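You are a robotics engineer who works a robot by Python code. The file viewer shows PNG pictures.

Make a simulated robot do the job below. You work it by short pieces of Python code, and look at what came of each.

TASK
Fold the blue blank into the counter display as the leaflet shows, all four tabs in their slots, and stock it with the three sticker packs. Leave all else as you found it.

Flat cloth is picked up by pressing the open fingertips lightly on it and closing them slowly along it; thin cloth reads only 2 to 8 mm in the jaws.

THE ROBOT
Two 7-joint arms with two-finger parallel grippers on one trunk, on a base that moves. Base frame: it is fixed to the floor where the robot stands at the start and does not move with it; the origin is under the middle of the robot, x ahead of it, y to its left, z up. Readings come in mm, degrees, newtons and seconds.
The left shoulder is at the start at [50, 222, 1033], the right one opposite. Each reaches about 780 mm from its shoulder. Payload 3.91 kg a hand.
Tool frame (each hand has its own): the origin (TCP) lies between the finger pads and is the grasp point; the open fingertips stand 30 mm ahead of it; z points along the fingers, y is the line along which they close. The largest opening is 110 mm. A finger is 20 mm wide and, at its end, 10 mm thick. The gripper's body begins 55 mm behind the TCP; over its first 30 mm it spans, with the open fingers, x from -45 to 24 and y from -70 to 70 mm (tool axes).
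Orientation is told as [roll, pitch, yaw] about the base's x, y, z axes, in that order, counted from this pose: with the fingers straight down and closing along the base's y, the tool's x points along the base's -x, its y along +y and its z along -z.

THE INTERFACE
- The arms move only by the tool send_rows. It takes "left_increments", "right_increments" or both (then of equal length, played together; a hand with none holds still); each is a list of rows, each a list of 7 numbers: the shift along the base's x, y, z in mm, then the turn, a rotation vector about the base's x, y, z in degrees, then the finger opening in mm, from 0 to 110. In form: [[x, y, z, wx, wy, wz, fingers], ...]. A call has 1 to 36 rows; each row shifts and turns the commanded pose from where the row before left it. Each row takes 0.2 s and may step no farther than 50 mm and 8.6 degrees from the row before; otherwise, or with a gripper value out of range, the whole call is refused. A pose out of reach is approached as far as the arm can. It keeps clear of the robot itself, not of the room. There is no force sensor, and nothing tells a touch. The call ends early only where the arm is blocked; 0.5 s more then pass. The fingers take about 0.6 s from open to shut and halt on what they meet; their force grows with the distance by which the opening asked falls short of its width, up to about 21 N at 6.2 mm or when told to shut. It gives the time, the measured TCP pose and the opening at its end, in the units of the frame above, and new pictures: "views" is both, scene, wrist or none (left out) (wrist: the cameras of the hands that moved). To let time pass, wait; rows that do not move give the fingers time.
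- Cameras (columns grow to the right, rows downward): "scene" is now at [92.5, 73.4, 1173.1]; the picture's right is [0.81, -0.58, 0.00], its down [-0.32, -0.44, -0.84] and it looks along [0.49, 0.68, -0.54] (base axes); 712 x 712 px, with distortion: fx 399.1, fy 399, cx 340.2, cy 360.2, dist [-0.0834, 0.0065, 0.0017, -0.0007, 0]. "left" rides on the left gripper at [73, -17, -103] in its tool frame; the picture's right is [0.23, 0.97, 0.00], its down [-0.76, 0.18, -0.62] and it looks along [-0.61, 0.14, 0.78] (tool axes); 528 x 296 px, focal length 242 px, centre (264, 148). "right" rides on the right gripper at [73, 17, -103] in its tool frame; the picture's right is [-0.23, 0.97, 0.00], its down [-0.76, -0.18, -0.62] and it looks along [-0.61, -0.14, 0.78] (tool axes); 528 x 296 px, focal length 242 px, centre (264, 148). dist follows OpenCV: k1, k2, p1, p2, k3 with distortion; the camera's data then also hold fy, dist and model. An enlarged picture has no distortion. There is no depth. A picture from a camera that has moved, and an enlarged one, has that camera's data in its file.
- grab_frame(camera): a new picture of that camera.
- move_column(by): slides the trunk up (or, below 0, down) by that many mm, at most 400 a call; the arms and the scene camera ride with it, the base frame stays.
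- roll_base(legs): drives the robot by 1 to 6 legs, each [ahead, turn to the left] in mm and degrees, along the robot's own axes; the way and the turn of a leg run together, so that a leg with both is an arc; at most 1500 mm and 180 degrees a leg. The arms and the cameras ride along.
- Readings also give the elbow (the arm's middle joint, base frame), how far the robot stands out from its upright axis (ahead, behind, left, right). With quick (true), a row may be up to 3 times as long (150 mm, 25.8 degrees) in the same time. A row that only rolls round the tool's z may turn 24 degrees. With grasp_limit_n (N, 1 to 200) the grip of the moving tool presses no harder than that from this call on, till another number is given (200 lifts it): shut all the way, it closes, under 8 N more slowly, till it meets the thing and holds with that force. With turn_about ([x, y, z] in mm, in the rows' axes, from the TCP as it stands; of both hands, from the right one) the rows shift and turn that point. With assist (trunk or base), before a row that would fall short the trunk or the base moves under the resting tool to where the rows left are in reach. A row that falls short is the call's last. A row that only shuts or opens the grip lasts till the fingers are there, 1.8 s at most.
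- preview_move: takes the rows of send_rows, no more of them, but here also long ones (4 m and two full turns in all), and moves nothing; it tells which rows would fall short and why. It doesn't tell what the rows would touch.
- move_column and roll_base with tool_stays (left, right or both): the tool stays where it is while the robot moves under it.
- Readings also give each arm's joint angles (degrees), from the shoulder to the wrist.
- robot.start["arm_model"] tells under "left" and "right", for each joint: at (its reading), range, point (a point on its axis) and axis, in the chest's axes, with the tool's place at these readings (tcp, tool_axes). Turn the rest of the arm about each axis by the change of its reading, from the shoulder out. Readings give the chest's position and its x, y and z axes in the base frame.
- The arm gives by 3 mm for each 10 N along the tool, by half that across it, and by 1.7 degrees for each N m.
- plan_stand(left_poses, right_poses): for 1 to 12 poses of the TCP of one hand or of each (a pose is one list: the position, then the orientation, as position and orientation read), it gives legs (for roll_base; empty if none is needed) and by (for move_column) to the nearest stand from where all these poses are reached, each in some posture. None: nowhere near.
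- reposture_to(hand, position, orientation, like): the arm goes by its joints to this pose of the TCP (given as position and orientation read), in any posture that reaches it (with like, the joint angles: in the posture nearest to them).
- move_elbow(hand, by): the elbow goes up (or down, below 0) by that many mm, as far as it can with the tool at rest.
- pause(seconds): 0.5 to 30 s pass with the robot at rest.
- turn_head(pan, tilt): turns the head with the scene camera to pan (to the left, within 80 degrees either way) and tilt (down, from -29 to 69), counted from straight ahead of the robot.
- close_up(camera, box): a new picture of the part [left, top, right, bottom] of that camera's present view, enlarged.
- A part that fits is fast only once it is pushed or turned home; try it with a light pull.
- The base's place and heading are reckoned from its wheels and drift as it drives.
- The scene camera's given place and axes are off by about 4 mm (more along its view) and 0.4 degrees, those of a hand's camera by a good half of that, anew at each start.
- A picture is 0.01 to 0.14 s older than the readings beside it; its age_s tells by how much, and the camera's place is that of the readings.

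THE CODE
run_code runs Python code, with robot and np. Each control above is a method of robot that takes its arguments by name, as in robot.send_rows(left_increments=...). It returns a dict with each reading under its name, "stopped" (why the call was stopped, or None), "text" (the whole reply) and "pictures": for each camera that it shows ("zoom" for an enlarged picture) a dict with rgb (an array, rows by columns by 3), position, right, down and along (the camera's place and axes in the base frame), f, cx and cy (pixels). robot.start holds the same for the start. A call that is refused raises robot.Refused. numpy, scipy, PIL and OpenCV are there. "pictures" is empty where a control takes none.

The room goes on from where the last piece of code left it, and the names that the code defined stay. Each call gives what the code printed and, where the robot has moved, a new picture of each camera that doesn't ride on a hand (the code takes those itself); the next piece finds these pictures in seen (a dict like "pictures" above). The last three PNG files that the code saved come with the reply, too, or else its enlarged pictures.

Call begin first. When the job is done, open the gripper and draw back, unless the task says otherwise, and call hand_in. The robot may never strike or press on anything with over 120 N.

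Request:
begin()

```text
The code runs in /workdir/runs/start0.
t: 0.0
left_position: [307.4, 351.0, 1022.9]
left_orientation: [-0.1, 0.0, 0.0]
left_gripper_width: 110.0
left_joint angles: [5.1, 115.0, 18.0, 117.4, 123.1, -97.4, 32.5]
left_elbow: [57.8, 487.6, 1165.7]
right_position: [335.1, 59.6, 1059.7]
right_orientation: [0.0, 0.0, 0.0]
right_gripper_width: 110.0
right_joint angles: [106.1, -0.8, -65.1, 85.8, -74.2, 114.8, -86.4]
right_elbow: [333.0, -202.1, 1125.1]
trunk travel left (down, up): [-275.0, 207.0]
robot x, y, heading: [-1.6, -1.2, 0.1]
stands out: [397.0, 293.0, 562.0, 293.0]
chest position: [-0.6, 1.3, 1032.4]
chest axes: [[1.0, 0.0, 0.0], [0.0, 1.0, 0.0], [0.0, 0.0, 1.0]]
head pan, tilt: [54.4, 32.7]
at 0 s; pictures: scene
```

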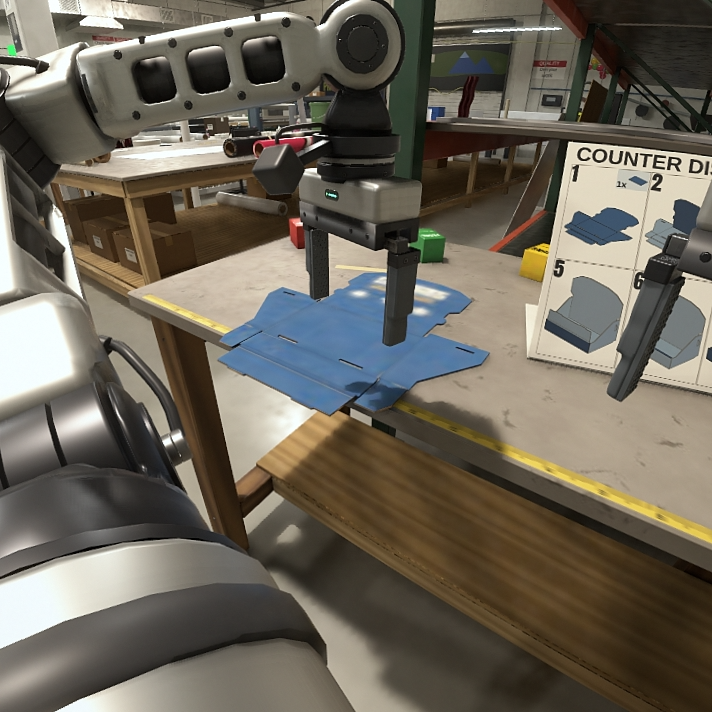

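```python
import json
from PIL import Image
s=robot.start
for k,v in s.items():
    if k not in('pictures',): print(k, v)
def save(p,name):
    Image.fromarray(p['rgb']).save(name)
r=robot.grab_frame(camera='left'); print(r['text']); save(r['pictures']['left'],'l.png')
r=robot.grab_frame(camera='right'); save(r['pictures']['right'],'r.png')
print({k:v for k,v in r['pictures']['right'].items() if k!='rgb'})
```

```text
stopped None
text t: 0.0
left_position: [307.4, 351.0, 1022.9]
left_orientation: [-0.1, 0.0, 0.0]
left_gripper_width: 110.0
left_joint angles: [5.1, 115.0, 18.0, 117.4, 123.1, -97.4, 32.5]
left_elbow: [57.8, 487.6, 1165.7]
right_position: [335.1, 59.6, 1059.7]
right_orientation: [0.0, 0.0, 0.0]
right_gripper_width: 110.0
right_joint angles: [106.1, -0.8, -65.1, 85.8, -74.2, 114.8, -86.4]
right_elbow: [333.0, -202.1, 1125.1]
trunk travel left (down, up): [-275.0, 207.0]
robot x, y, heading: [-1.6, -1.2, 0.1]
stands out: [397.0, 293.0, 562.0, 293.0]
chest position: [-0.6, 1.3, 1032.4]
chest axes: [[1.0, 0.0, 0.0], [0.0, 1.0, 0.0], [0.0, 0.0, 1.0]]
head pan, tilt: [54.4, 32.7]
t 0.0
left_position [307.4, 351.0, 1022.9]
left_orientation [-0.1, 0.0, 0.0]
left_gripper_width 110.0
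left_joint angles [5.1, 115.0, 18.0, 117.4, 123.1, -97.4, 32.5]
left_elbow [57.8, 487.6, 1165.7]
right_position [335.1, 59.6, 1059.7]
right_orientation [0.0, 0.0, 0.0]
right_gripper_width 110.0
right_joint angles [106.1, -0.8, -65.1, 85.8, -74.2, 114.8, -86.4]
right_elbow [333.0, -202.1, 1125.1]
trunk travel left (down, up) [-275.0, 207.0]
robot x, y, heading [-1.6, -1.2, 0.1]
stands out [397.0, 293.0, 562.0, 293.0]
chest position [-0.6, 1.3, 1032.4]
chest axes [[1.0, 0.0, 0.0], [0.0, 1.0, 0.0], [0.0, 0.0, 1.0]]
head pan, tilt [54.4, 32.7]
arm_model {'left': {'at': [5.07, 115.04, 17.98, 117.36, 123.07, -97.38, 32.47], 'range': [[-66.0, 170.0], [-23.0, 147.0], [-147.0, 147.0], [2.0, 144.0], [-164.0, 164.0], [-115.0, 115.0], [-172.0, 172.0]], 'point': [[50.0, 157.8, 0.0], [50.0, 222.2, 0.0], [46.7, 303.1, 37.6], [57.3, 489.3, 132.7], [142.3, 455.1, 155.4], [306.1, 350.8, 180.5], [306.1, 350.8, 125.5]], 'axis': [[0.0, -1.0, 0.0], [0.9961, 0.0, 0.0883], [0.0374, -0.906, -0.4216], [0.3836, 0.4026, -0.8311], [-0.8367, 0.5325, -0.1283], [-0.5369, -0.8436, 0.0001], [0.0001, 0.0, 1.0]], 'slides': [False, False, False, False, False, False, False], 'tcp': [306.1, 350.8, -9.5], 'tool_axes': [[-1.0, 0.0001, 0.0001], [0.0001, 1.0, 0.0], [-0.0001, 0.0, -1.0]]}, 'right': {'at': [106.09, -0.8, -65.12, 85.78, -74.21, 114.83, -86.36], 'range': [[-66.0, 170.0], [-23.0, 147.0], [-147.0, 147.0], [2.0, 144.0], [-164.0, 164.0], [-115.0, 115.0], [-172.0, 172.0]], 'point': [[50.0, -157.8, 0.0], [50.0, -222.2, 0.0], [135.8, -221.0, 24.7], [333.3, -200.0, 90.5], [347.4, -117.6, 134.2], [336.1, 59.8, 216.4], [336.1, 59.8, 161.4]], 'axis': [[0.0, -1.0, 0.0], [0.2772, 0.0, -0.9608], [0.9607, 0.0139, 0.2772], [-0.2459, -0.4206, 0.8733], [-0.0577, 0.9057, 0.42], [-0.998, -0.0635, -0.0001], [0.0001, 0.0001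, -1.0]], 'slides': [False, False, False, False, False, False, False], 'tcp': [336.1, 59.8, 26.4], 'tool_axes': [[-1.0, 0.0, -0.0001], [0.0, 1.0, 0.0001], [0.0001, 0.0001, -1.0]]}}
taken
{'position': array([ 264.1,   76.4, 1161. ]), 'right': array([ 2.282e-01,  9.736e-01, -6.000e-04]), 'down': array([ 0.7618, -0.1781,  0.6228]), 'along': array([ 0.6063, -0.1426, -0.7823]), 'f': 242.5, 'cx': 264.0, 'cy': 148.0, 'age_s': 0.09}
at 0 s; pictures: l.png, r.png
```

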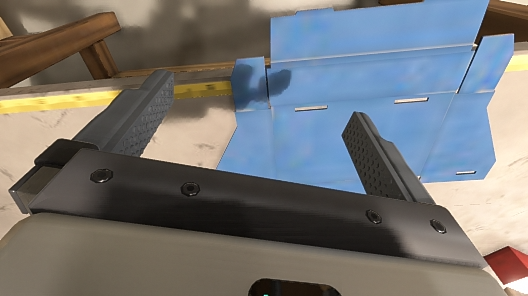

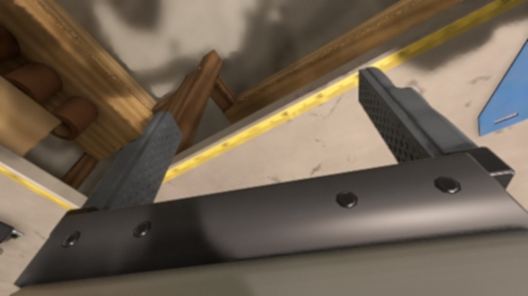

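```python
r=robot.turn_head(pan=15,tilt=25); save(r['pictures']['scene'],'s1.png')
print({k:v for k,v in r['pictures']['scene'].items() if k!='rgb'})
r=robot.turn_head(pan=-20,tilt=30); save(r['pictures']['scene'],'s2.png')
```

```text
{'position': array([ 130. ,   24.3, 1185.5]), 'right': array([ 0.2599, -0.9656,  0.    ]), 'down': array([-0.4091, -0.1101, -0.9058]), 'along': array([ 0.8747,  0.2354, -0.4236]), 'f': 399.1, 'cx': 340.2, 'cy': 360.2, 'fy': 399.0, 'dist': array([-0.0834,  0.0065,  0.0017, -0.0007,  0.    ]), 'model': 'radial', 'age_s': 0.113}
at 3 s; pictures: scene, s1.png, s2.png
```

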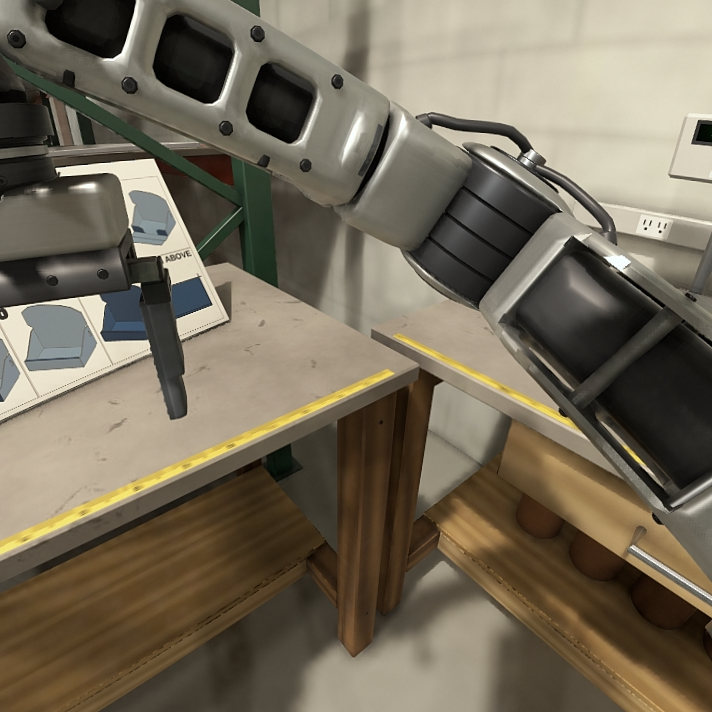

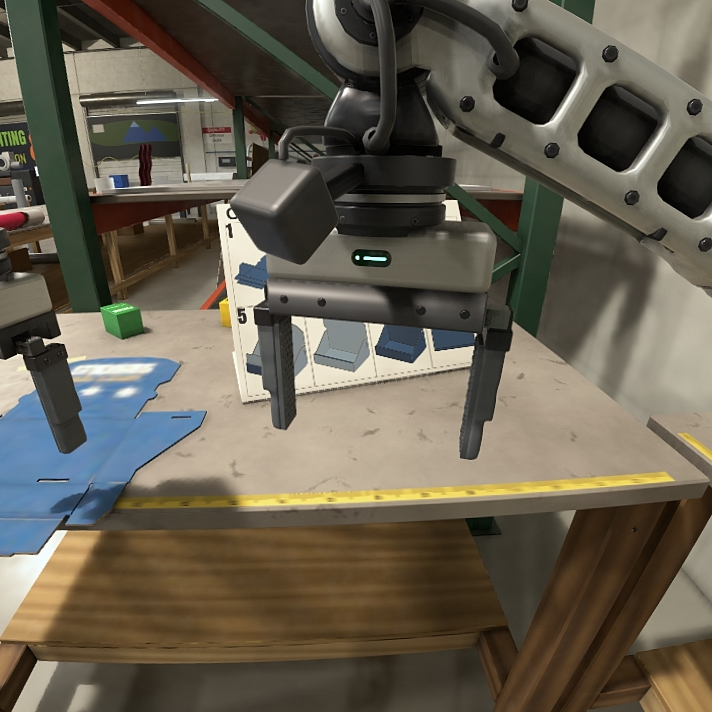

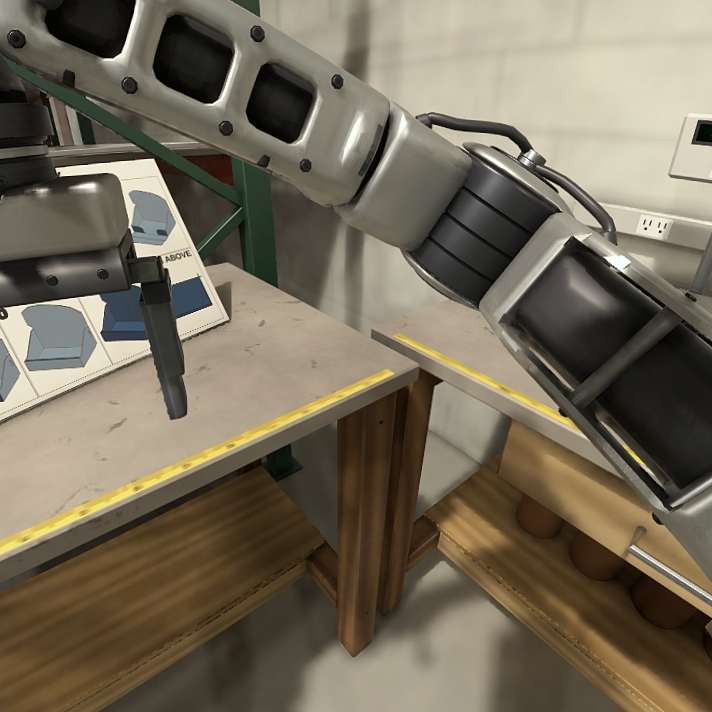

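```python
r=robot.send_rows(right_increments=[[-5,-40,0,0,0,0,110]]*8); print(r['text'])
r=robot.turn_head(pan=15,tilt=25); save(r['pictures']['scene'],'s1.png')
```

```text
t: 4.9
left_position: [307.4, 351.1, 1022.8]
left_orientation: [-0.1, 0.0, 0.0]
left_gripper_width: 110.0
left_joint angles: [5.1, 114.9, 17.9, 117.5, 122.9, -97.3, 32.5]
left_elbow: [56.9, 489.1, 1166.7]
right_position: [295.4, -260.9, 1058.4]
right_orientation: [0.2, 0.1, 0.1]
right_gripper_width: 110.0
right_joint angles: [126.0, 65.3, -84.1, 119.9, -55.2, 114.1, -117.0]
right_elbow: [164.2, -485.5, 1119.2]
right joints allow a turn about the tool's z of: [300.0, -50.0]
trunk travel left (down, up): [-275.0, 207.0]
robot x, y, heading: [-1.6, -1.2, 0.1]
stands out: [353.0, 293.0, 563.0, 547.0]
chest position: [-0.4, 0.9, 1034.0]
chest axes: [[1.0, 0.0001, -0.0001], [-0.0001, 1.0, -0.0002], [0.0001, 0.0002, 1.0]]
head pan, tilt: [-20.1, 30.1]
at 6 s; pictures: scene, s1.png
```

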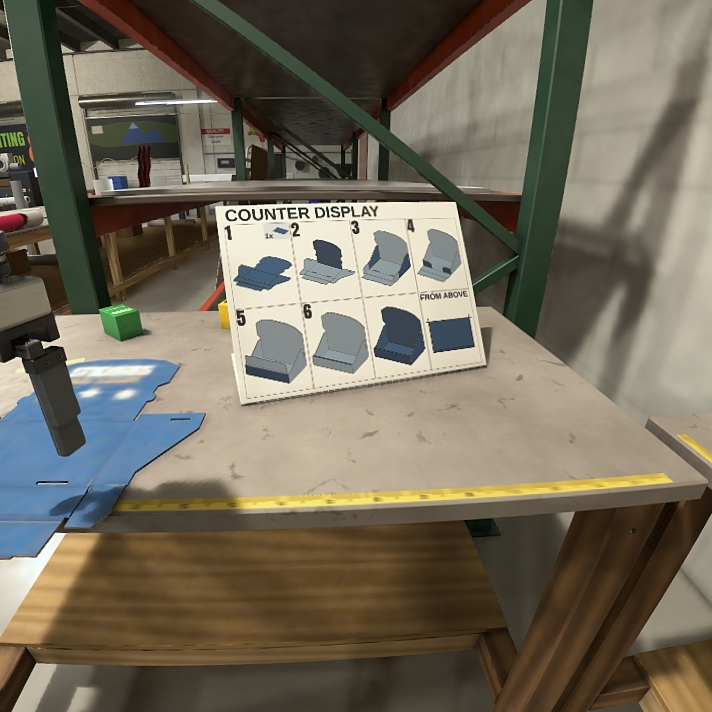

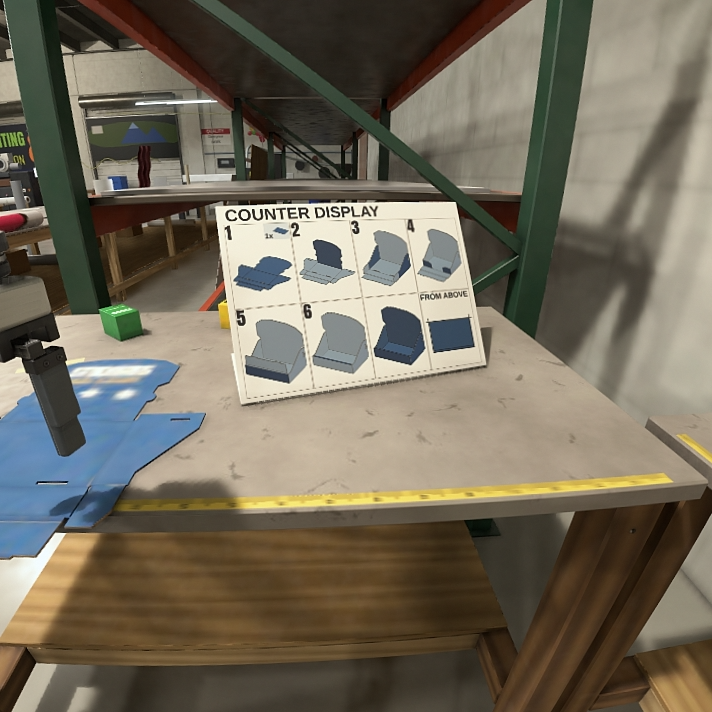

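```python
r=robot.close_up(camera='scene',box=[215,195,495,410]); save(r['pictures']['zoom'],'z1.png'); print(r['pictures']['zoom']['rgb'].shape)
r=robot.close_up(camera='scene',box=[225,215,360,305]); save(r['pictures']['zoom'],'z2.png')
r=robot.close_up(camera='scene',box=[350,210,480,300]); save(r['pictures']['zoom'],'z3.png')
```

```text
(712, 712, 3)
at 6 s; pictures: z1.png, z2.png, z3.png
```

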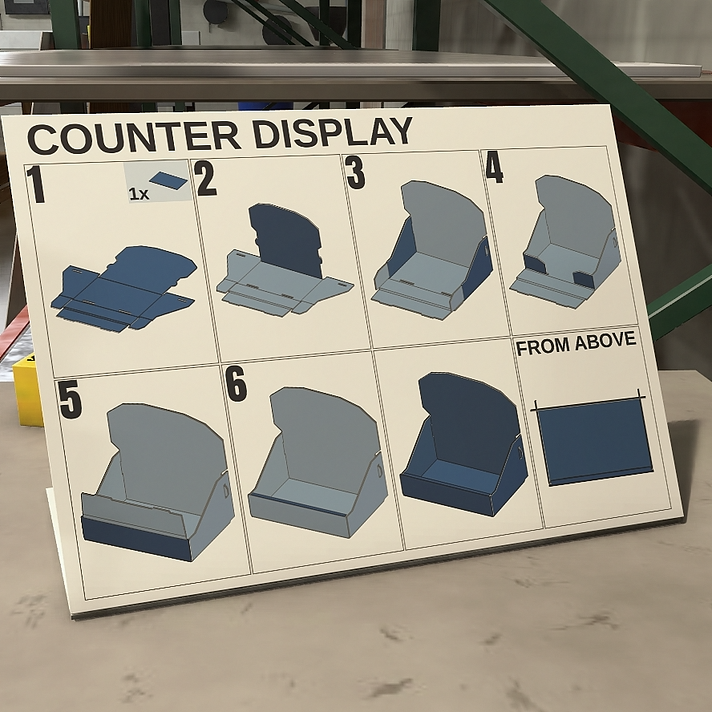

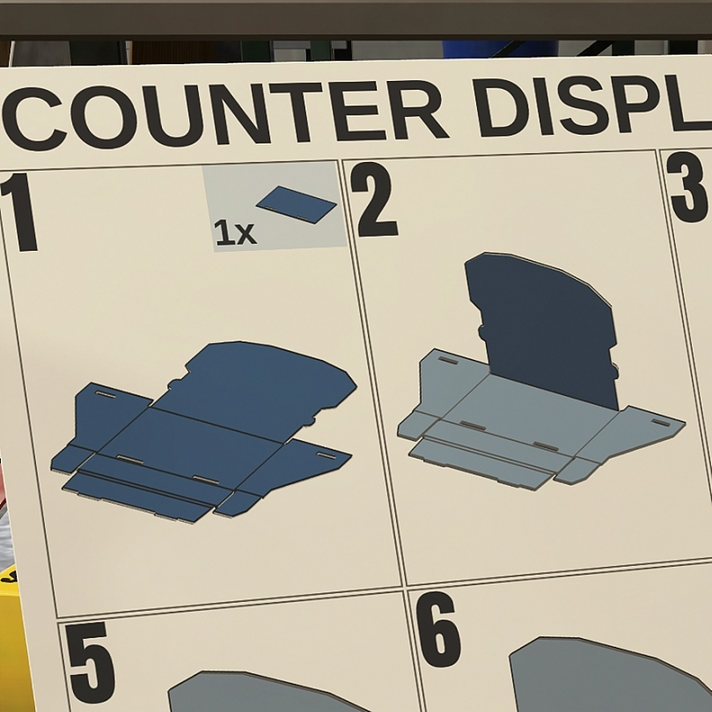

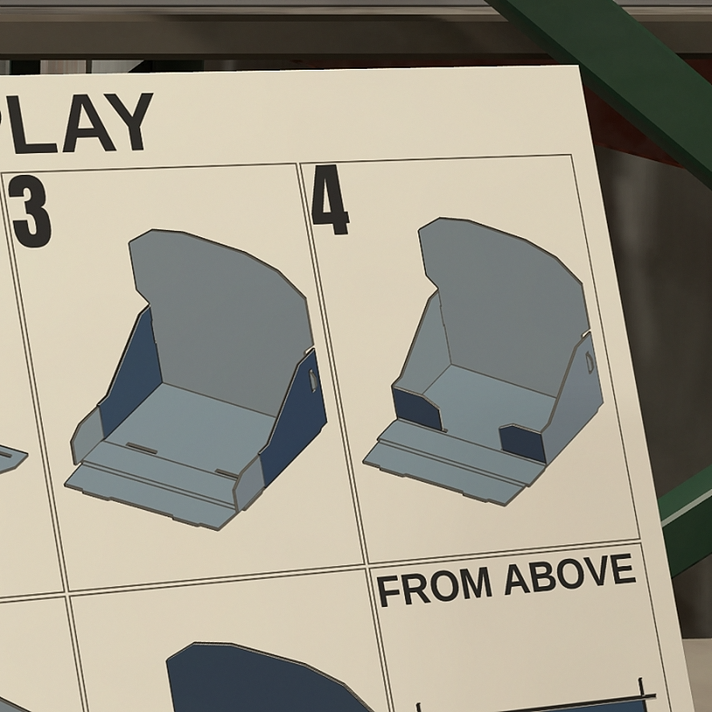

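```python
r=robot.close_up(camera='scene',box=[230,295,375,400]); save(r['pictures']['zoom'],'z4.png')
r=robot.close_up(camera='scene',box=[360,280,490,385]); save(r['pictures']['zoom'],'z5.png')
```

```text
at 6 s; pictures: z4.png, z5.png
```

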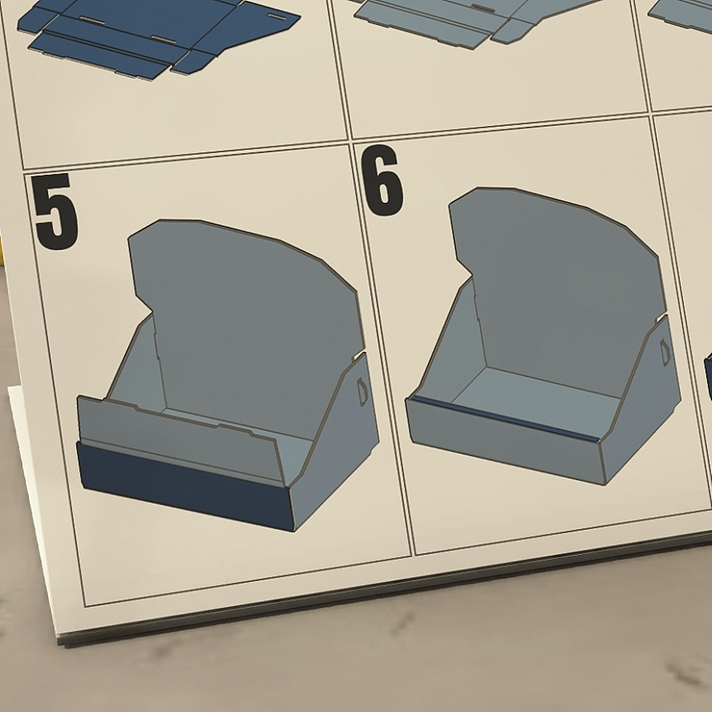

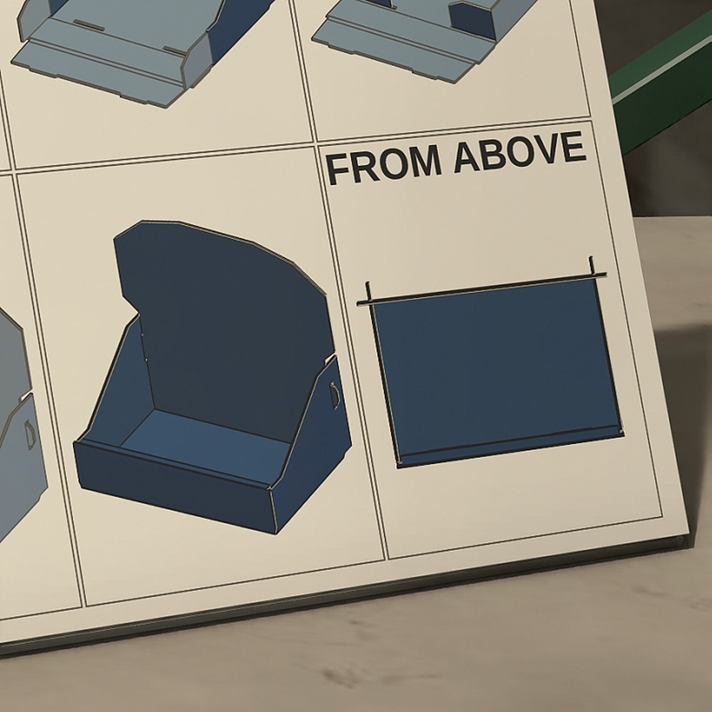

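```python
r=robot.move_column(by=180); print(r['text'])
print(robot.preview_move(left_increments=[[-150,200,0,0,0,0,110]])['text'])
r=robot.turn_head(pan=48,tilt=45); save(r['pictures']['scene'],'s1.png')
```

```text
t: 9.0
left_position: [305.1, 350.2, 1203.0]
left_orientation: [-0.1, 0.0, 0.0]
left_gripper_width: 110.0
left_joint angles: [5.1, 115.3, 18.2, 117.1, 123.4, -97.6, 32.4]
left_elbow: [56.3, 487.9, 1345.8]
right_position: [296.2, -260.9, 1237.2]
right_orientation: [0.1, 0.0, 0.0]
right_gripper_width: 110.0
right_joint angles: [127.4, 64.9, -85.2, 119.4, -54.8, 114.1, -117.0]
right_elbow: [164.5, -482.5, 1299.9]
trunk travel left (down, up): [-455.0, 27.0]
robot x, y, heading: [-1.6, -1.2, 0.1]
stands out: [353.0, 293.0, 562.0, 546.0]
chest position: [-0.4, 0.1, 1210.7]
chest axes: [[1.0, 0.0, 0.0], [0.0, 1.0, 0.0], [0.0, 0.0, 1.0]]
head pan, tilt: [14.9, 24.9]
every row is in reach
at 10 s; pictures: scene, s1.png
```

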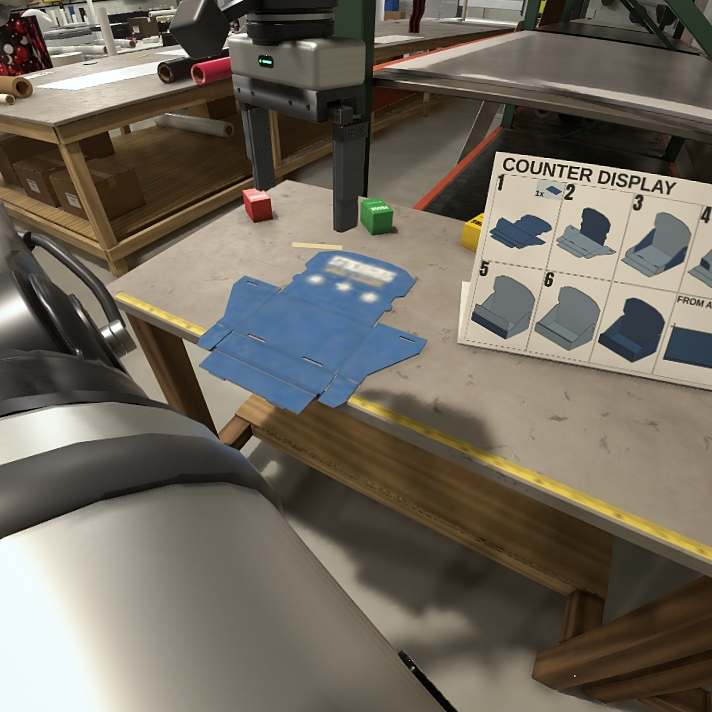

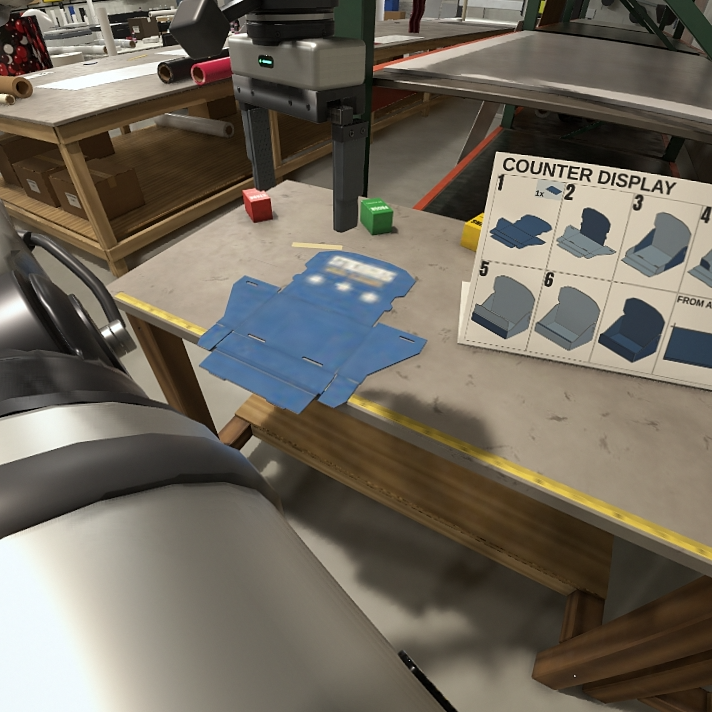

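```python
import cv2
from scipy.spatial.transform import Rotation as Rot
np.set_printoptions(precision=1,suppress=True)
def ray(p,u,v):
    f=p['f']; fy=p.get('fy',f)
    if 'dist' in p and p['dist'] is not None:
        K=np.array([[f,0,p['cx']],[0,fy,p['cy']],[0,0,1.]])
        x,y=cv2.undistortPointsIter(np.array([[[u,v]]],float),K,np.array(p['dist'],float),None,None,(3,50,1e-9))[0,0]
    else: x=(u-p['cx'])/f; y=(v-p['cy'])/fy
    d=np.array(p['along'])+x*np.array(p['right'])+y*np.array(p['down'])
    return np.array(p['position'],float),d/np.linalg.norm(d)
def onz(p,u,v,z):
    o,d=ray(p,u,v); return o+d*(z-o[2])/d[2]
def proj(p,X):
    X=np.atleast_2d(np.array(X,float))-np.array(p['position'])
    x=X@np.array(p['right']);y=X@np.array(p['down']);z=X@np.array(p['along'])
    x=x/z;y=y/z
    if 'dist' in p and p['dist'] is not None:
        k1,k2,p1,p2,k3=p['dist']; r2=x*x+y*y; c=1+k1*r2+k2*r2*r2+k3*r2**3
        x,y=x*c+2*p1*x*y+p2*(r2+2*x*x), y*c+p1*(r2+2*y*y)+2*p2*x*y
    return np.stack([p['cx']+p['f']*x,p['cy']+p.get('fy',p['f'])*y],1)
def tri(obs):
    A=np.zeros((3,3));b=np.zeros(3);R=[]
    for p,u,v in obs:
        o,d=ray(p,u,v);M=np.eye(3)-np.outer(d,d);A+=M;b+=M@o;R.append((o,M))
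    X=np.linalg.solve(A,b)
    return X,[round(float(np.linalg.norm(M@(X-o))),1) for o,M in R]
P={}
def zoom(cam,box,name):
    r=robot.close_up(camera=cam,box=[int(b) for b in box]); p=r['pictures']['zoom']; P[name]=p; save(p,name+'.png'); return p
def grab(cam,name,sc=1):
    r=robot.grab_frame(camera=cam); p=r['pictures'][cam]; P[name]=p
    im=Image.fromarray(p['rgb'])
    if sc!=1: im=im.resize((im.width*sc,im.height*sc),Image.LANCZOS)
    im.save(name+'.png'); return p
zoom('scene',[185,200,435,450],'a1')
zoom('scene',[230,130,510,290],'a2')
grab('left','a3',2)
print({k:v for k,v in P['a1'].items() if k!='rgb'})
```

```text
{'position': array([  94.9,   61.2, 1331.9]), 'right': array([ 0.7, -0.7,  0. ]), 'down': array([-0.5, -0.5, -0.7]), 'along': array([ 0.5,  0.5, -0.7]), 'f': 1108.0, 'cx': 443.0, 'cy': 458.5, 'age_s': 0.088}
at 10 s; pictures: a1.png, a2.png, a3.png
```

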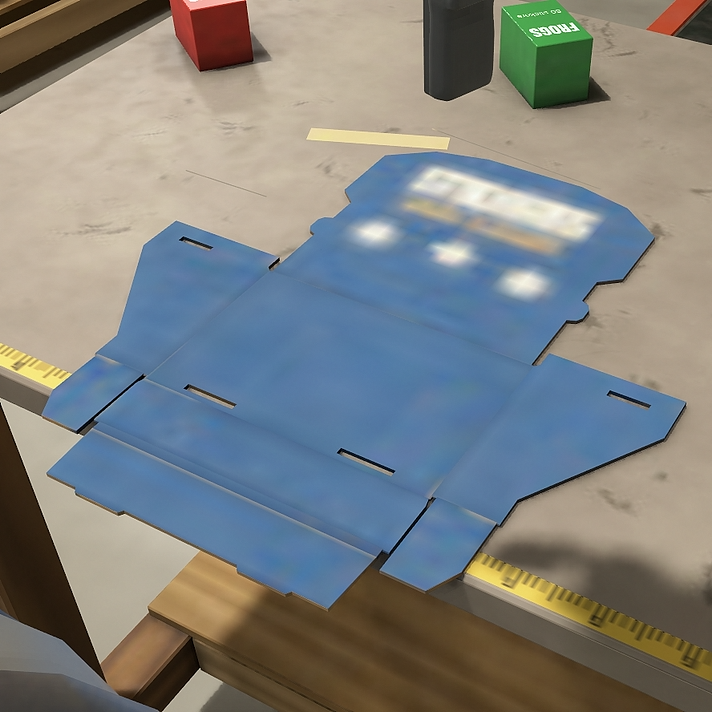

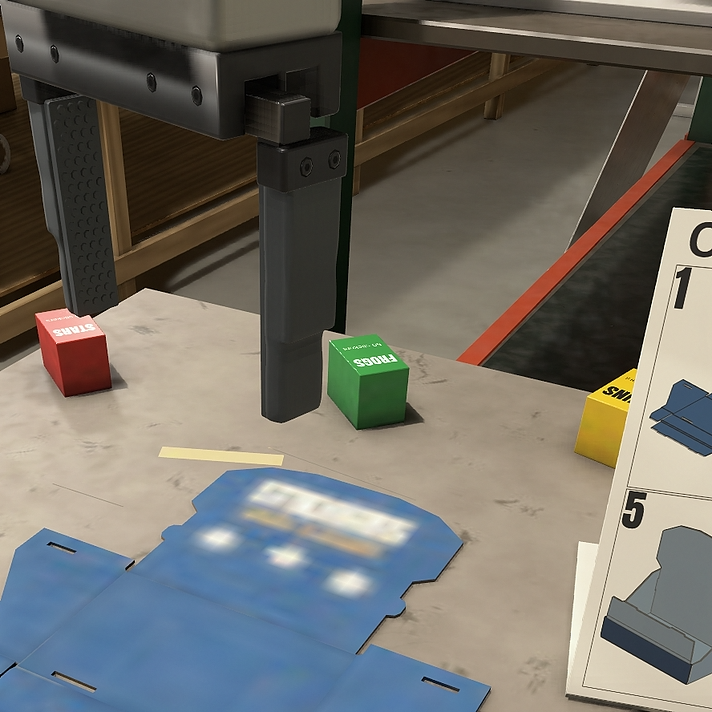

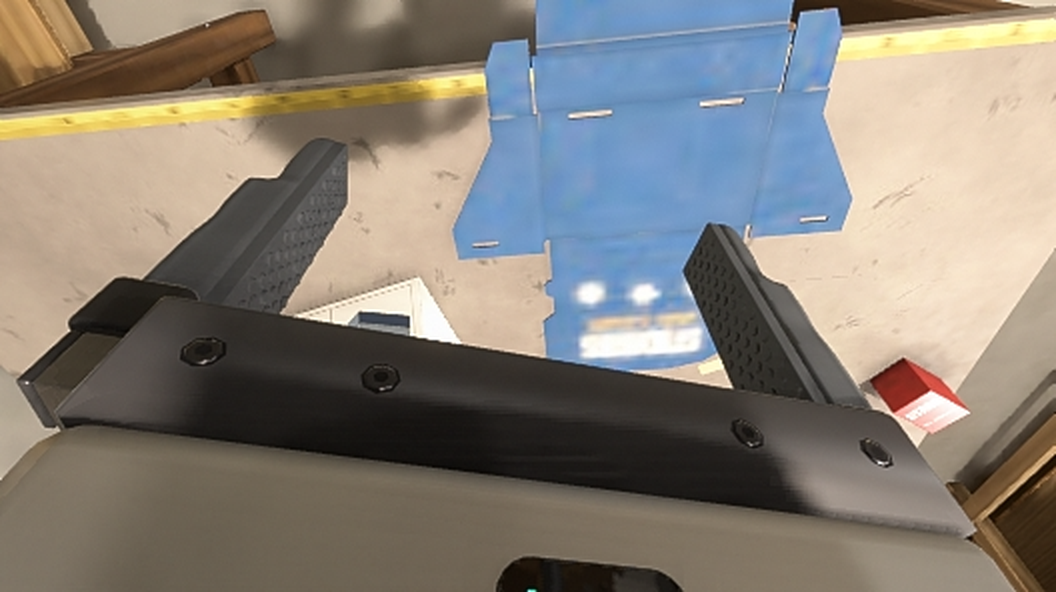

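```python
for a,b in [((366,461),(590,115)),((210,396),(721,103)),((628,399),(485,244)),((196,243),(814,218))]:
    print(tri([(P['a1'],*a),(P['a3'],b[0]/2,b[1]/2)]))
```

```text
(array([353.5, 414.5, 894.1]), [1.0, 1.0])
(array([318.6, 515.9, 896.4]), [0.3, 0.3])
(array([499.6, 350.7, 894.4]), [1.8, 1.8])
(array([394.4, 647. , 903.1]), [1.0, 1.0])
at 10 s; pictures: none, as the robot has not moved
```

```python
import time
p=grab('scene','s0')
for uv in [(108,289),(712,563),(400,418),(285,180),(461,343),(258,222),(376,236),(470,250),(497,152)]:
    print(uv,onz(p,*uv,893))
r=robot.turn_head(pan=80,tilt=35); save(r['pictures']['scene'],'s1.png')
```

```text
(108, 289) [181.4 841.8 893. ]
(712, 563) [ 483.7 -123.8  893. ]
(400, 418) [374.6 250.4 893. ]
(285, 180) [ 770.6 1056.2  893. ]
(461, 343) [562.6 285.  893. ]
(258, 222) [558.3 876.1 893. ]
(376, 236) [719.  632.6 893. ]
(470, 250) [830.8 452.2 893. ]
(497, 152) [1504.6  794.8  893. ]
at 12 s; pictures: scene, s0.png, s1.png
```

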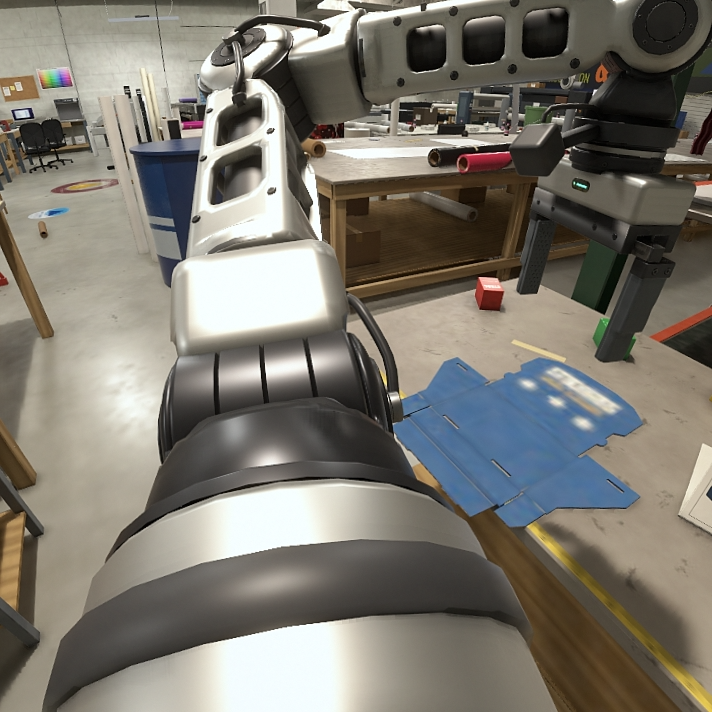

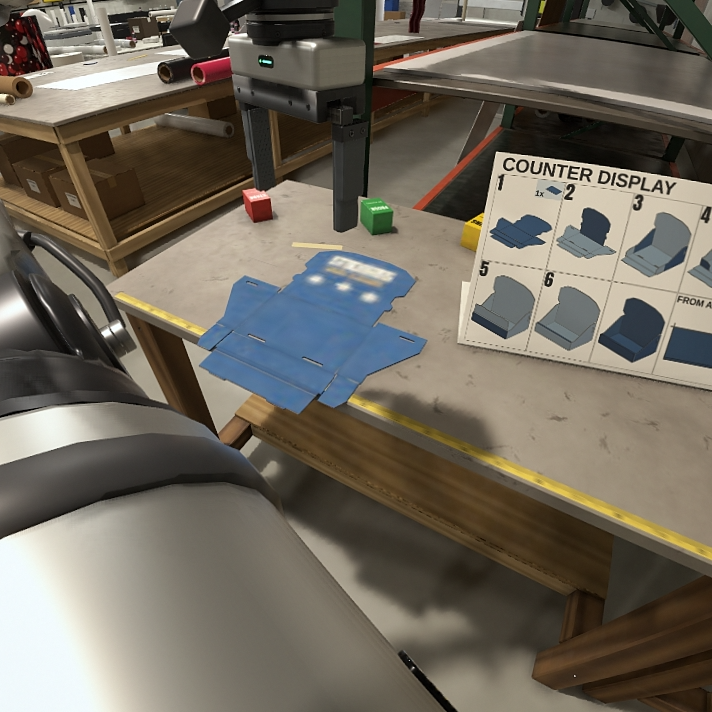

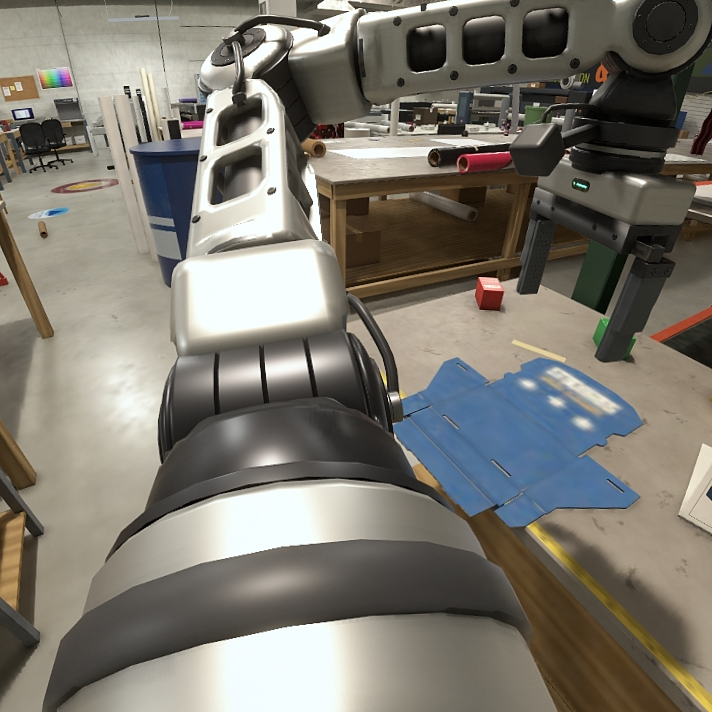

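```python
p=seen['scene']
for uv in [(38,642),(34,485),(52,336),(40,535)]: print(uv,onz(p,*uv,0))
r=robot.turn_head(pan=0,tilt=45)
r=robot.roll_base(legs=[[0,107.4]]); print(r['text']); save(r['pictures']['scene'],'s1.png')
```

```text
(38, 642) [-787.8  658.8    0. ]
(34, 485) [-1050.5  1302.2     0. ]
(52, 336) [-1488.7  2609.9     0. ]
(40, 535) [-925.6 1049.8    0. ]
t: 18.7
left_position: [-429.3, 176.9, 1203.9]
left_orientation: [0.0, -0.1, 108.8]
left_gripper_width: 110.0
left_joint angles: [5.1, 115.4, 18.2, 117.1, 123.5, -97.6, 32.4]
left_elbow: [-481.8, -104.7, 1343.7]
right_position: [152.7, 364.6, 1238.6]
right_orientation: [-0.1, -0.1, 108.8]
right_gripper_width: 110.0
right_joint angles: [127.3, 64.8, -85.1, 119.3, -54.8, 114.2, -117.0]
right_elbow: [404.7, 312.1, 1301.7]
trunk travel left (down, up): [-452.0, 30.0]
robot x, y, heading: [-1.8, -1.1, 108.7]
stands out: [353.0, 293.0, 561.0, 546.0]
chest position: [-0.3, 0.1, 1210.8]
chest axes: [[-0.3227, 0.9465, 0.0], [-0.9465, -0.3227, 0.0001], [0.0001, 0.0, 1.0]]
head pan, tilt: [0.0, 44.9]
at 19 s; pictures: scene, s1.png
```

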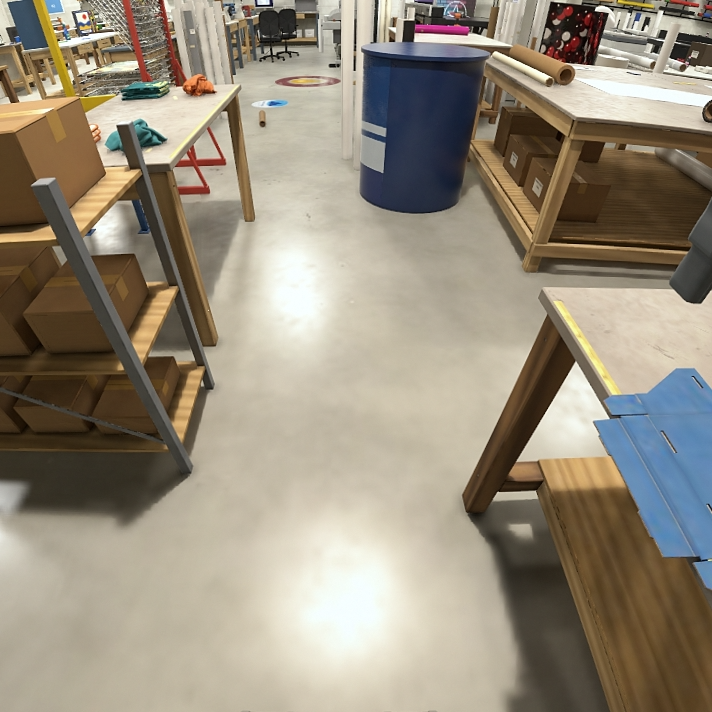

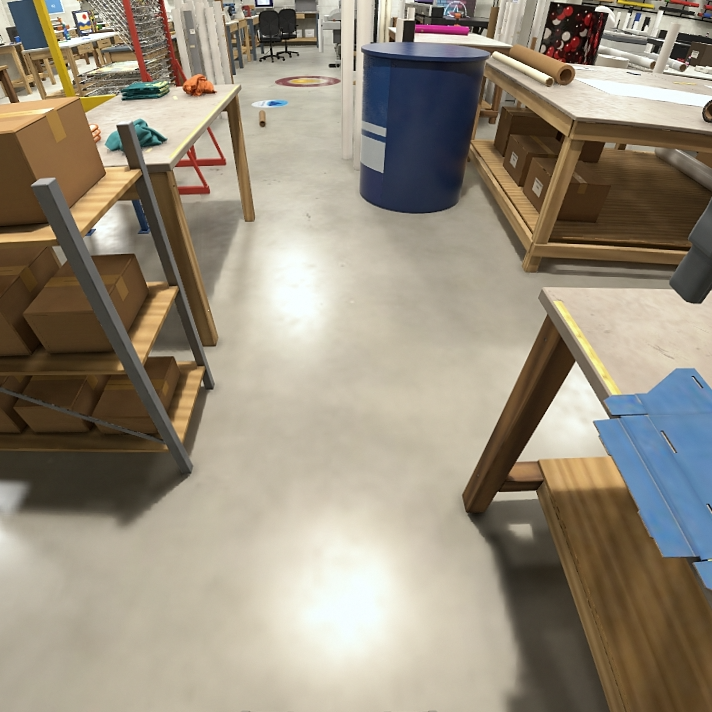

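```python
r=robot.roll_base(legs=[[340,0],[0,-89.5]]); print(r['text'])
r=robot.turn_head(pan=0,tilt=48)
```

```text
t: 24.6
left_position: [79.9, 748.3, 1204.4]
left_orientation: [0.0, 0.0, 17.2]
left_gripper_width: 110.0
left_joint angles: [5.1, 115.4, 18.2, 117.1, 123.5, -97.6, 32.4]
left_elbow: [-197.4, 808.9, 1346.0]
right_position: [250.6, 161.5, 1238.0]
right_orientation: [0.0, -0.2, 16.9]
right_gripper_width: 110.0
right_joint angles: [127.2, 64.8, -85.0, 119.3, -54.9, 114.2, -117.1]
right_elbow: [187.8, -91.1, 1297.8]
trunk travel left (down, up): [-452.0, 30.0]
robot x, y, heading: [-110.0, 323.2, 16.9]
stands out: [353.0, 293.0, 561.0, 546.0]
chest position: [-109.0, 324.4, 1210.4]
chest axes: [[0.956, 0.2933, 0.0], [-0.2933, 0.956, 0.0001], [0.0001, -0.0001, 1.0]]
head pan, tilt: [0.0, 44.9]
at 26 s; pictures: scene
```

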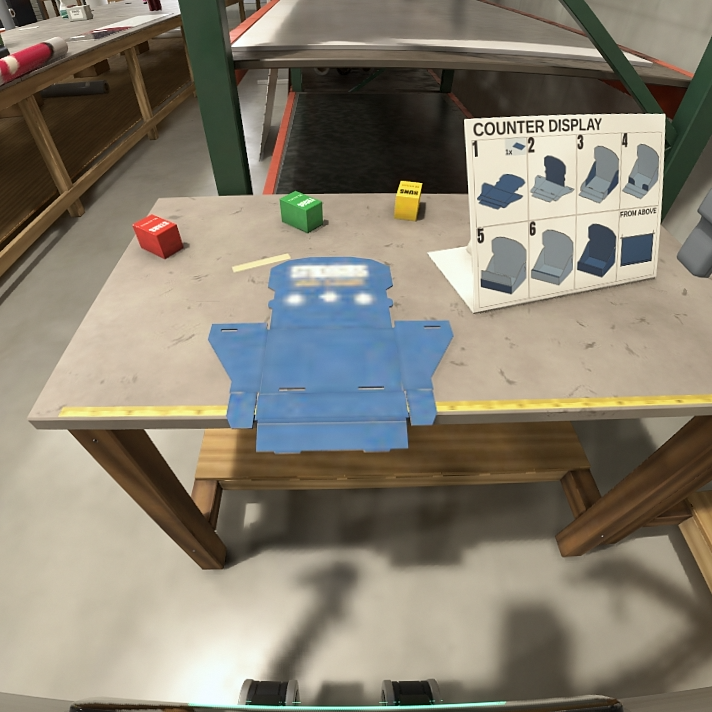

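```python
zoom('scene',[200,225,460,485],'b0')
zoom('scene',[200,310,345,455],'b1')
zoom('scene',[320,310,465,455],'b2')
```

```text
at 26 s; pictures: b0.png, b1.png, b2.png
```

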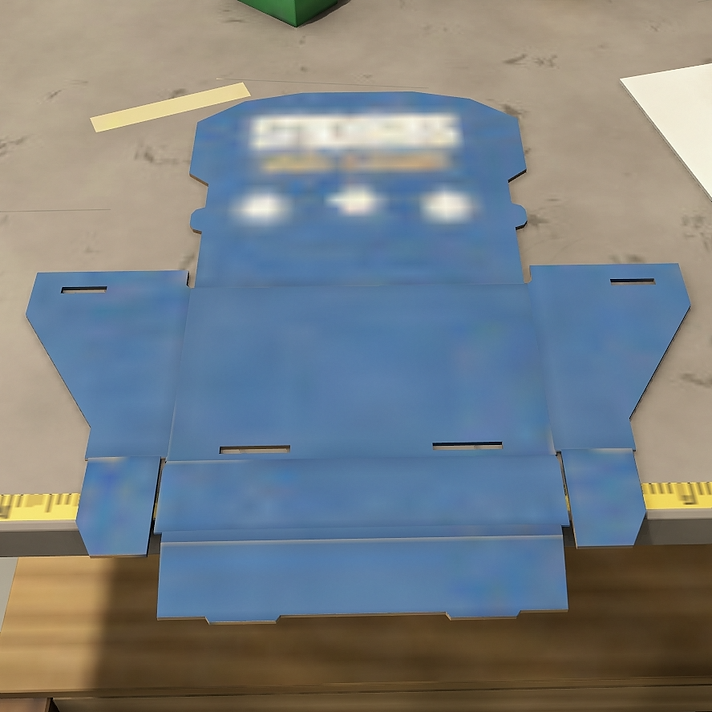

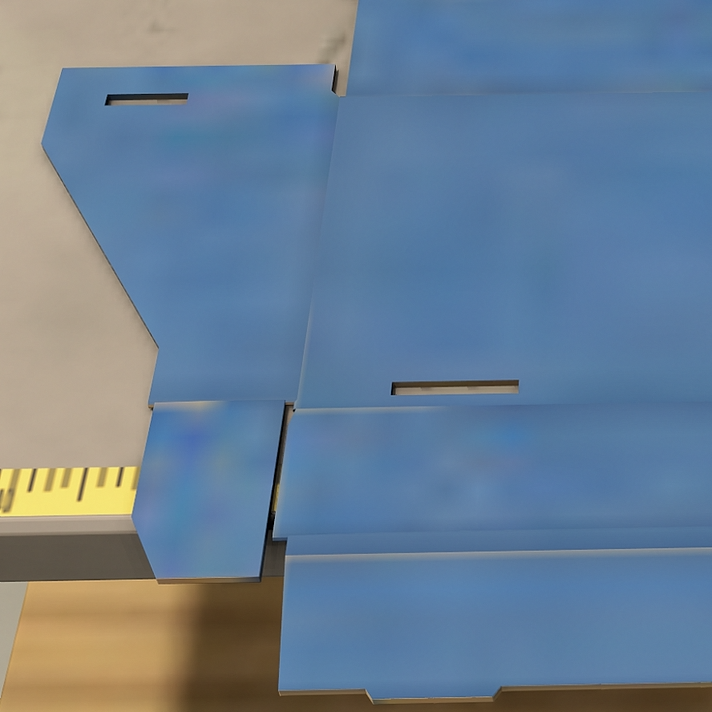

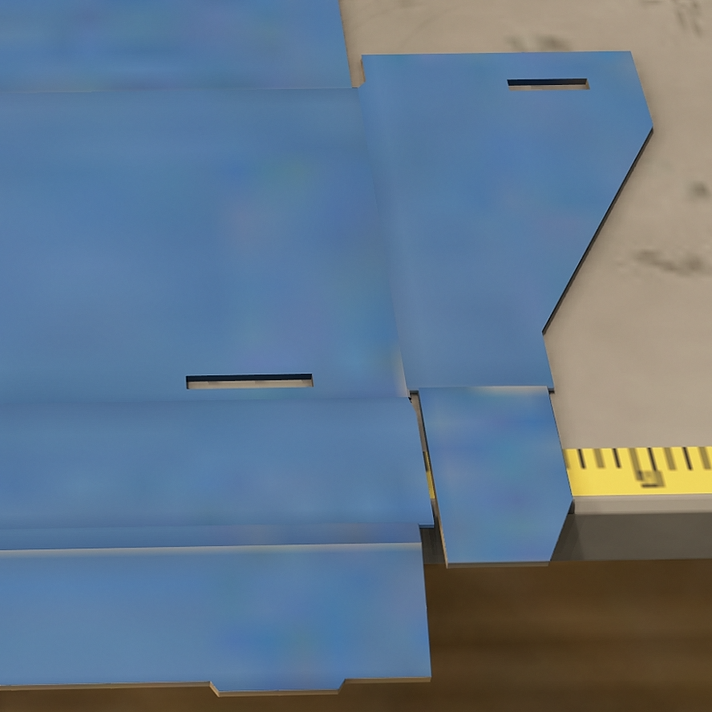

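```python
W0=np.array([-110.,323.,0]); WA=17.5
RW=Rot.from_euler('z',WA,degrees=True).as_matrix()
def toW(X): return (np.array(X,float)-W0)@RW
def toB(X): return np.array(X,float)@RW.T+W0
def oz(n,u,v,z): return toW(onz(P[n] if isinstance(n,str) else n,u,v,z))
def pj(n,X): return proj(P[n] if isinstance(n,str) else n,toB(X))
def triW(obs):
    X,e=tri([(P[n],u,v) for n,u,v in obs]); return toW(X),e
pts=dict(FBL=(191,288),FBR=(527,282),FFL=(168,461),FFR=(556,456),sBL0=(187,271),sBL1=(38,272),sL2=(27,314),sL3=(90,429),sL4=(87,458),
 eL0=(161,458),eL1=(148,554),eL2=(90,554),eL3=(78,521),fwL=(155,532),fwR=(569,525),stL=(161,544),stR=(563,538),inL=(158,617),inR=(568,609),tabL=(209,622),tabR=(517,616),
 sBR0=(531,266),sBR1=(678,264),sR2=(690,305),sR3=(630,419),sR4=(634,449),eR0=(562,450),eR1=(577,545),eR2=(634,544),eR3=(645,511),
 slL0=(62,290),slL1=(107,289),slR0=(610,282),slR1=(655,281),fsL0=(220,450),fsL1=(290,449),fsR0=(433,446),fsR1=(502,445),
 btL=(191,219),btR=(526,215),bnL=(207,182),bnR=(509,180),bhL=(190,174),bhR=(526,170),bcL=(197,122),bcR=(518,117),btop=(356,92))
for k,uv in pts.items(): print(k,oz('b0',*uv,896))
print('edge',oz('b0',0,531,893),oz('b0',712,517,893))
for a,b in [((366,461),(467.5,445.5)),((210,396),(255,449.5)),((628,399),(632.5,281.5)),((196,243),(84.5,289.5)),((654,236),(518,117)),((48,473),(158,617)),((329,607),(568,609))]:
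    print(triW([('a1',*a),('b0',*b)]))
```

```text
FBL [577.4 109.9 896. ]
FBR [581.2 -87.1 896. ]
FFL [450.6 107.  896. ]
FFR [452.5 -89.4 896. ]
sBL0 [592.  113.9 896. ]
sBL1 [591.7 202.2 896. ]
sL2 [556.4 201.1 896. ]
sL3 [471.7 150.1 896. ]
sL4 [452.8 148.3 896. ]
eL0 [452.5 110.8 896. ]
eL1 [395.8 109.4 896. ]
eL2 [395.9 136.7 896. ]
eL3 [414.6 145.8 896. ]
fwL [408.  107.7 896. ]
fwR [410.7 -90.9 896. ]
stL [401.3 104.  896. ]
stR [403.3 -87.1 896. ]
inL [362.6 100.2 896. ]
inR [365.4 -84.9 896. ]
tabL [359.9  77.  896. ]
tabR [362.  -61.5 896. ]
sBR0 [595.  -90.8 896. ]
sBR1 [ 596.2 -178.8  896. ]
sR2 [ 561.2 -179.   896. ]
sR3 [ 476.5 -130.8  896. ]
sR4 [ 456.7 -129.7  896. ]
eR0 [456.3 -92.9 896. ]
eR1 [399.4 -93.3 896. ]
eR2 [ 399.8 -120.4  896. ]
eR3 [ 418.6 -128.8  896. ]
slL0 [576.2 184.9 896. ]
slL1 [576.8 158.8 896. ]
slR0 [ 580.8 -135.8  896. ]
slR1 [ 581.5 -162.4  896. ]
fsL0 [457.5  81.4 896. ]
fsL1 [457.9  45.8 896. ]
fsR0 [459.3 -27.2 896. ]
fsR1 [459.7 -62.6 896. ]
btL [639.8 117.  896. ]
btR [642.3 -92.3 896. ]
bnL [676.8 110.9 896. ]
bnR [677.6 -84.7 896. ]
bhL [685.2 122.8 896. ]
bhR [688.  -96.7 896. ]
bcL [743.1 124.7 896. ]
bcR [747.6 -96.8 896. ]
btop [778.8  15.6 896. ]
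edge [411.1 183.3 893. ] [ 416.9 -161.8  893. ]
(array([475.5, -46.7, 881.8]), [3.8, 3.8])
(array([474.5,  66.1, 880.7]), [3.9, 3.9])
(array([ 599.5, -154.4,  883.2]), [3.1, 3.1])
(array([599.1, 179.4, 879.7]), [3.7, 3.7])
(array([ 769.1, -100. ,  884. ]), [2.3, 2.3])
(array([376.4, 104.2, 880.3]), [4.4, 4.4])
(array([378. , -88.1, 882.5]), [4.3, 4.3])
at 26 s; pictures: none, as the robot has not moved
```

```python
R0=np.diag([-1.,1,-1])
def RfromO(o): return RW.T@Rot.from_euler('xyz',o,degrees=True).as_matrix()@R0   # tool axes in W
def OfromR(R): return Rot.from_matrix(RW@R@R0.T).as_euler('xyz',degrees=True)
def rx(a): return Rot.from_euler('x',a,degrees=True).as_matrix()
def ry(a): return Rot.from_euler('y',a,degrees=True).as_matrix()
def rz(a): return Rot.from_euler('z',a,degrees=True).as_matrix()
def Rzy(z,y):
    z=np.array(z,float);z/=np.linalg.norm(z);y=np.array(y,float);y-=z*(y@z);y/=np.linalg.norm(y)
    return np.stack([np.cross(y,z),y,z],1)
H={'L':'left','R':'right'}
cmd={};meas={};last=None
def upd(r):
    global last; last=r
    for h,n in H.items():
        meas[h]=[toW(r[n+'_position']),RfromO(r[n+'_orientation']),r[n+'_gripper_width']]
def sync(hs='LR'):
    for h in hs: cmd[h]=[meas[h][0].copy(),meas[h][1].copy(),cmd[h][2] if h in cmd else 110]
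def show(hs='LR'):
    for h in hs:
        p,R,g=meas[h]; e=np.degrees(Rot.from_matrix(R@cmd[h][1].T).as_rotvec())
        print(h,'p',p,'err',p-cmd[h][0],'rerr',e,'g',g,'q',np.array(last[H[h]+'_joint angles']).round().astype(int).tolist(),'elb',toW(last[H[h]+'_elbow']).round())
def path(h,wps,v=30,w=7):
    # wps: list of (p,R,g), None keeps
    p,R,g=cmd[h]; out=[]
    for wp in wps:
        p1,R1,g1=(list(wp)+[None,None])[:3]
        p1=p if p1 is None else np.array(p1,float); R1=R if R1 is None else R1; g1=g if g1 is None else g1
        rv=Rot.from_matrix(R1@R.T).as_rotvec()
        n=max(1,int(np.ceil(max(np.linalg.norm(p1-p)/v,np.degrees(np.linalg.norm(rv))/w)-1e-6)))
        for i in range(1,n+1): out.append((p+(p1-p)*i/n,Rot.from_rotvec(rv*i/n).as_matrix()@R,g1))
        p,R,g=p1,R1,g1
    return out
def rows(st,seq):
    p,R,g=st; o=[]
    for p1,R1,g1 in seq:
        o.append([float(x) for x in (*(RW@(p1-p)),*(RW@np.degrees(Rot.from_matrix(R1@R.T).as_rotvec())),g1)]); p,R=p1,R1
    return o
def go(L=None,R=None,v=30,w=7,quiet=False,**kw):
    S={h:path(h,x,v,w) for h,x in (('L',L),('R',R)) if x}
    n=max(len(s) for s in S.values())
    for s in S.values(): s+= [s[-1]]*(n-len(s))
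    for i in range(0,n,36):
        a={H[h]+'_increments':rows(cmd[h],s[i:i+36]) for h,s in S.items()}
        r=robot.send_rows(**a,**kw); upd(r)
        for h,s in S.items(): cmd[h]=list(s[i:i+36][-1])
        if r['stopped']:
            print('STOPPED',r['stopped']); print(r['text']); show(''.join(S)); sync(''.join(S)); raise RuntimeError('stopped')
    if not quiet: show(''.join(S))
    return r
def prev(h,wps):
    seq=path(h,wps,150,25)
    print(h,robot.preview_move(**{H[h]+'_increments':rows(cmd[h],seq)})['text'])
upd(robot.pause(seconds=0.5)); sync(); show()
DOWN=R0.copy()
go(L=[([480,190,1100],DOWN)],R=[([480,-170,1100],DOWN)])
grab('left','l',2);grab('right','r',2)
```

```text
L p [ 308.   349.7 1203.9] err [0. 0. 0.] rerr [0. 0. 0.] g 110.0 q [5, 115, 18, 117, 124, -98, 32] elb [  62.  488. 1344.]
R p [ 296.1 -261.2 1237.8] err [0. 0. 0.] rerr [0. 0. 0.] g 110.0 q [127, 65, -85, 119, -55, 114, -117] elb [ 165. -483. 1299.]
L p [ 482.7  188.8 1098.3] err [ 2.7 -1.2 -1.7] rerr [ 0.1  0.1 -0.3] g 110.0 q [-53, 147, 51, 91, 121, -75, 43] elb [ 269.  370. 1357.]
R p [ 478.1 -171.2 1098.7] err [-1.9 -1.2 -1.3] rerr [-0.1  0.3 -0.2] g 110.0 q [105, 37, -96, 91, -78, 93, -127] elb [ 289. -390. 1272.]
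at 28 s; pictures: scene, l.png, r.png
```

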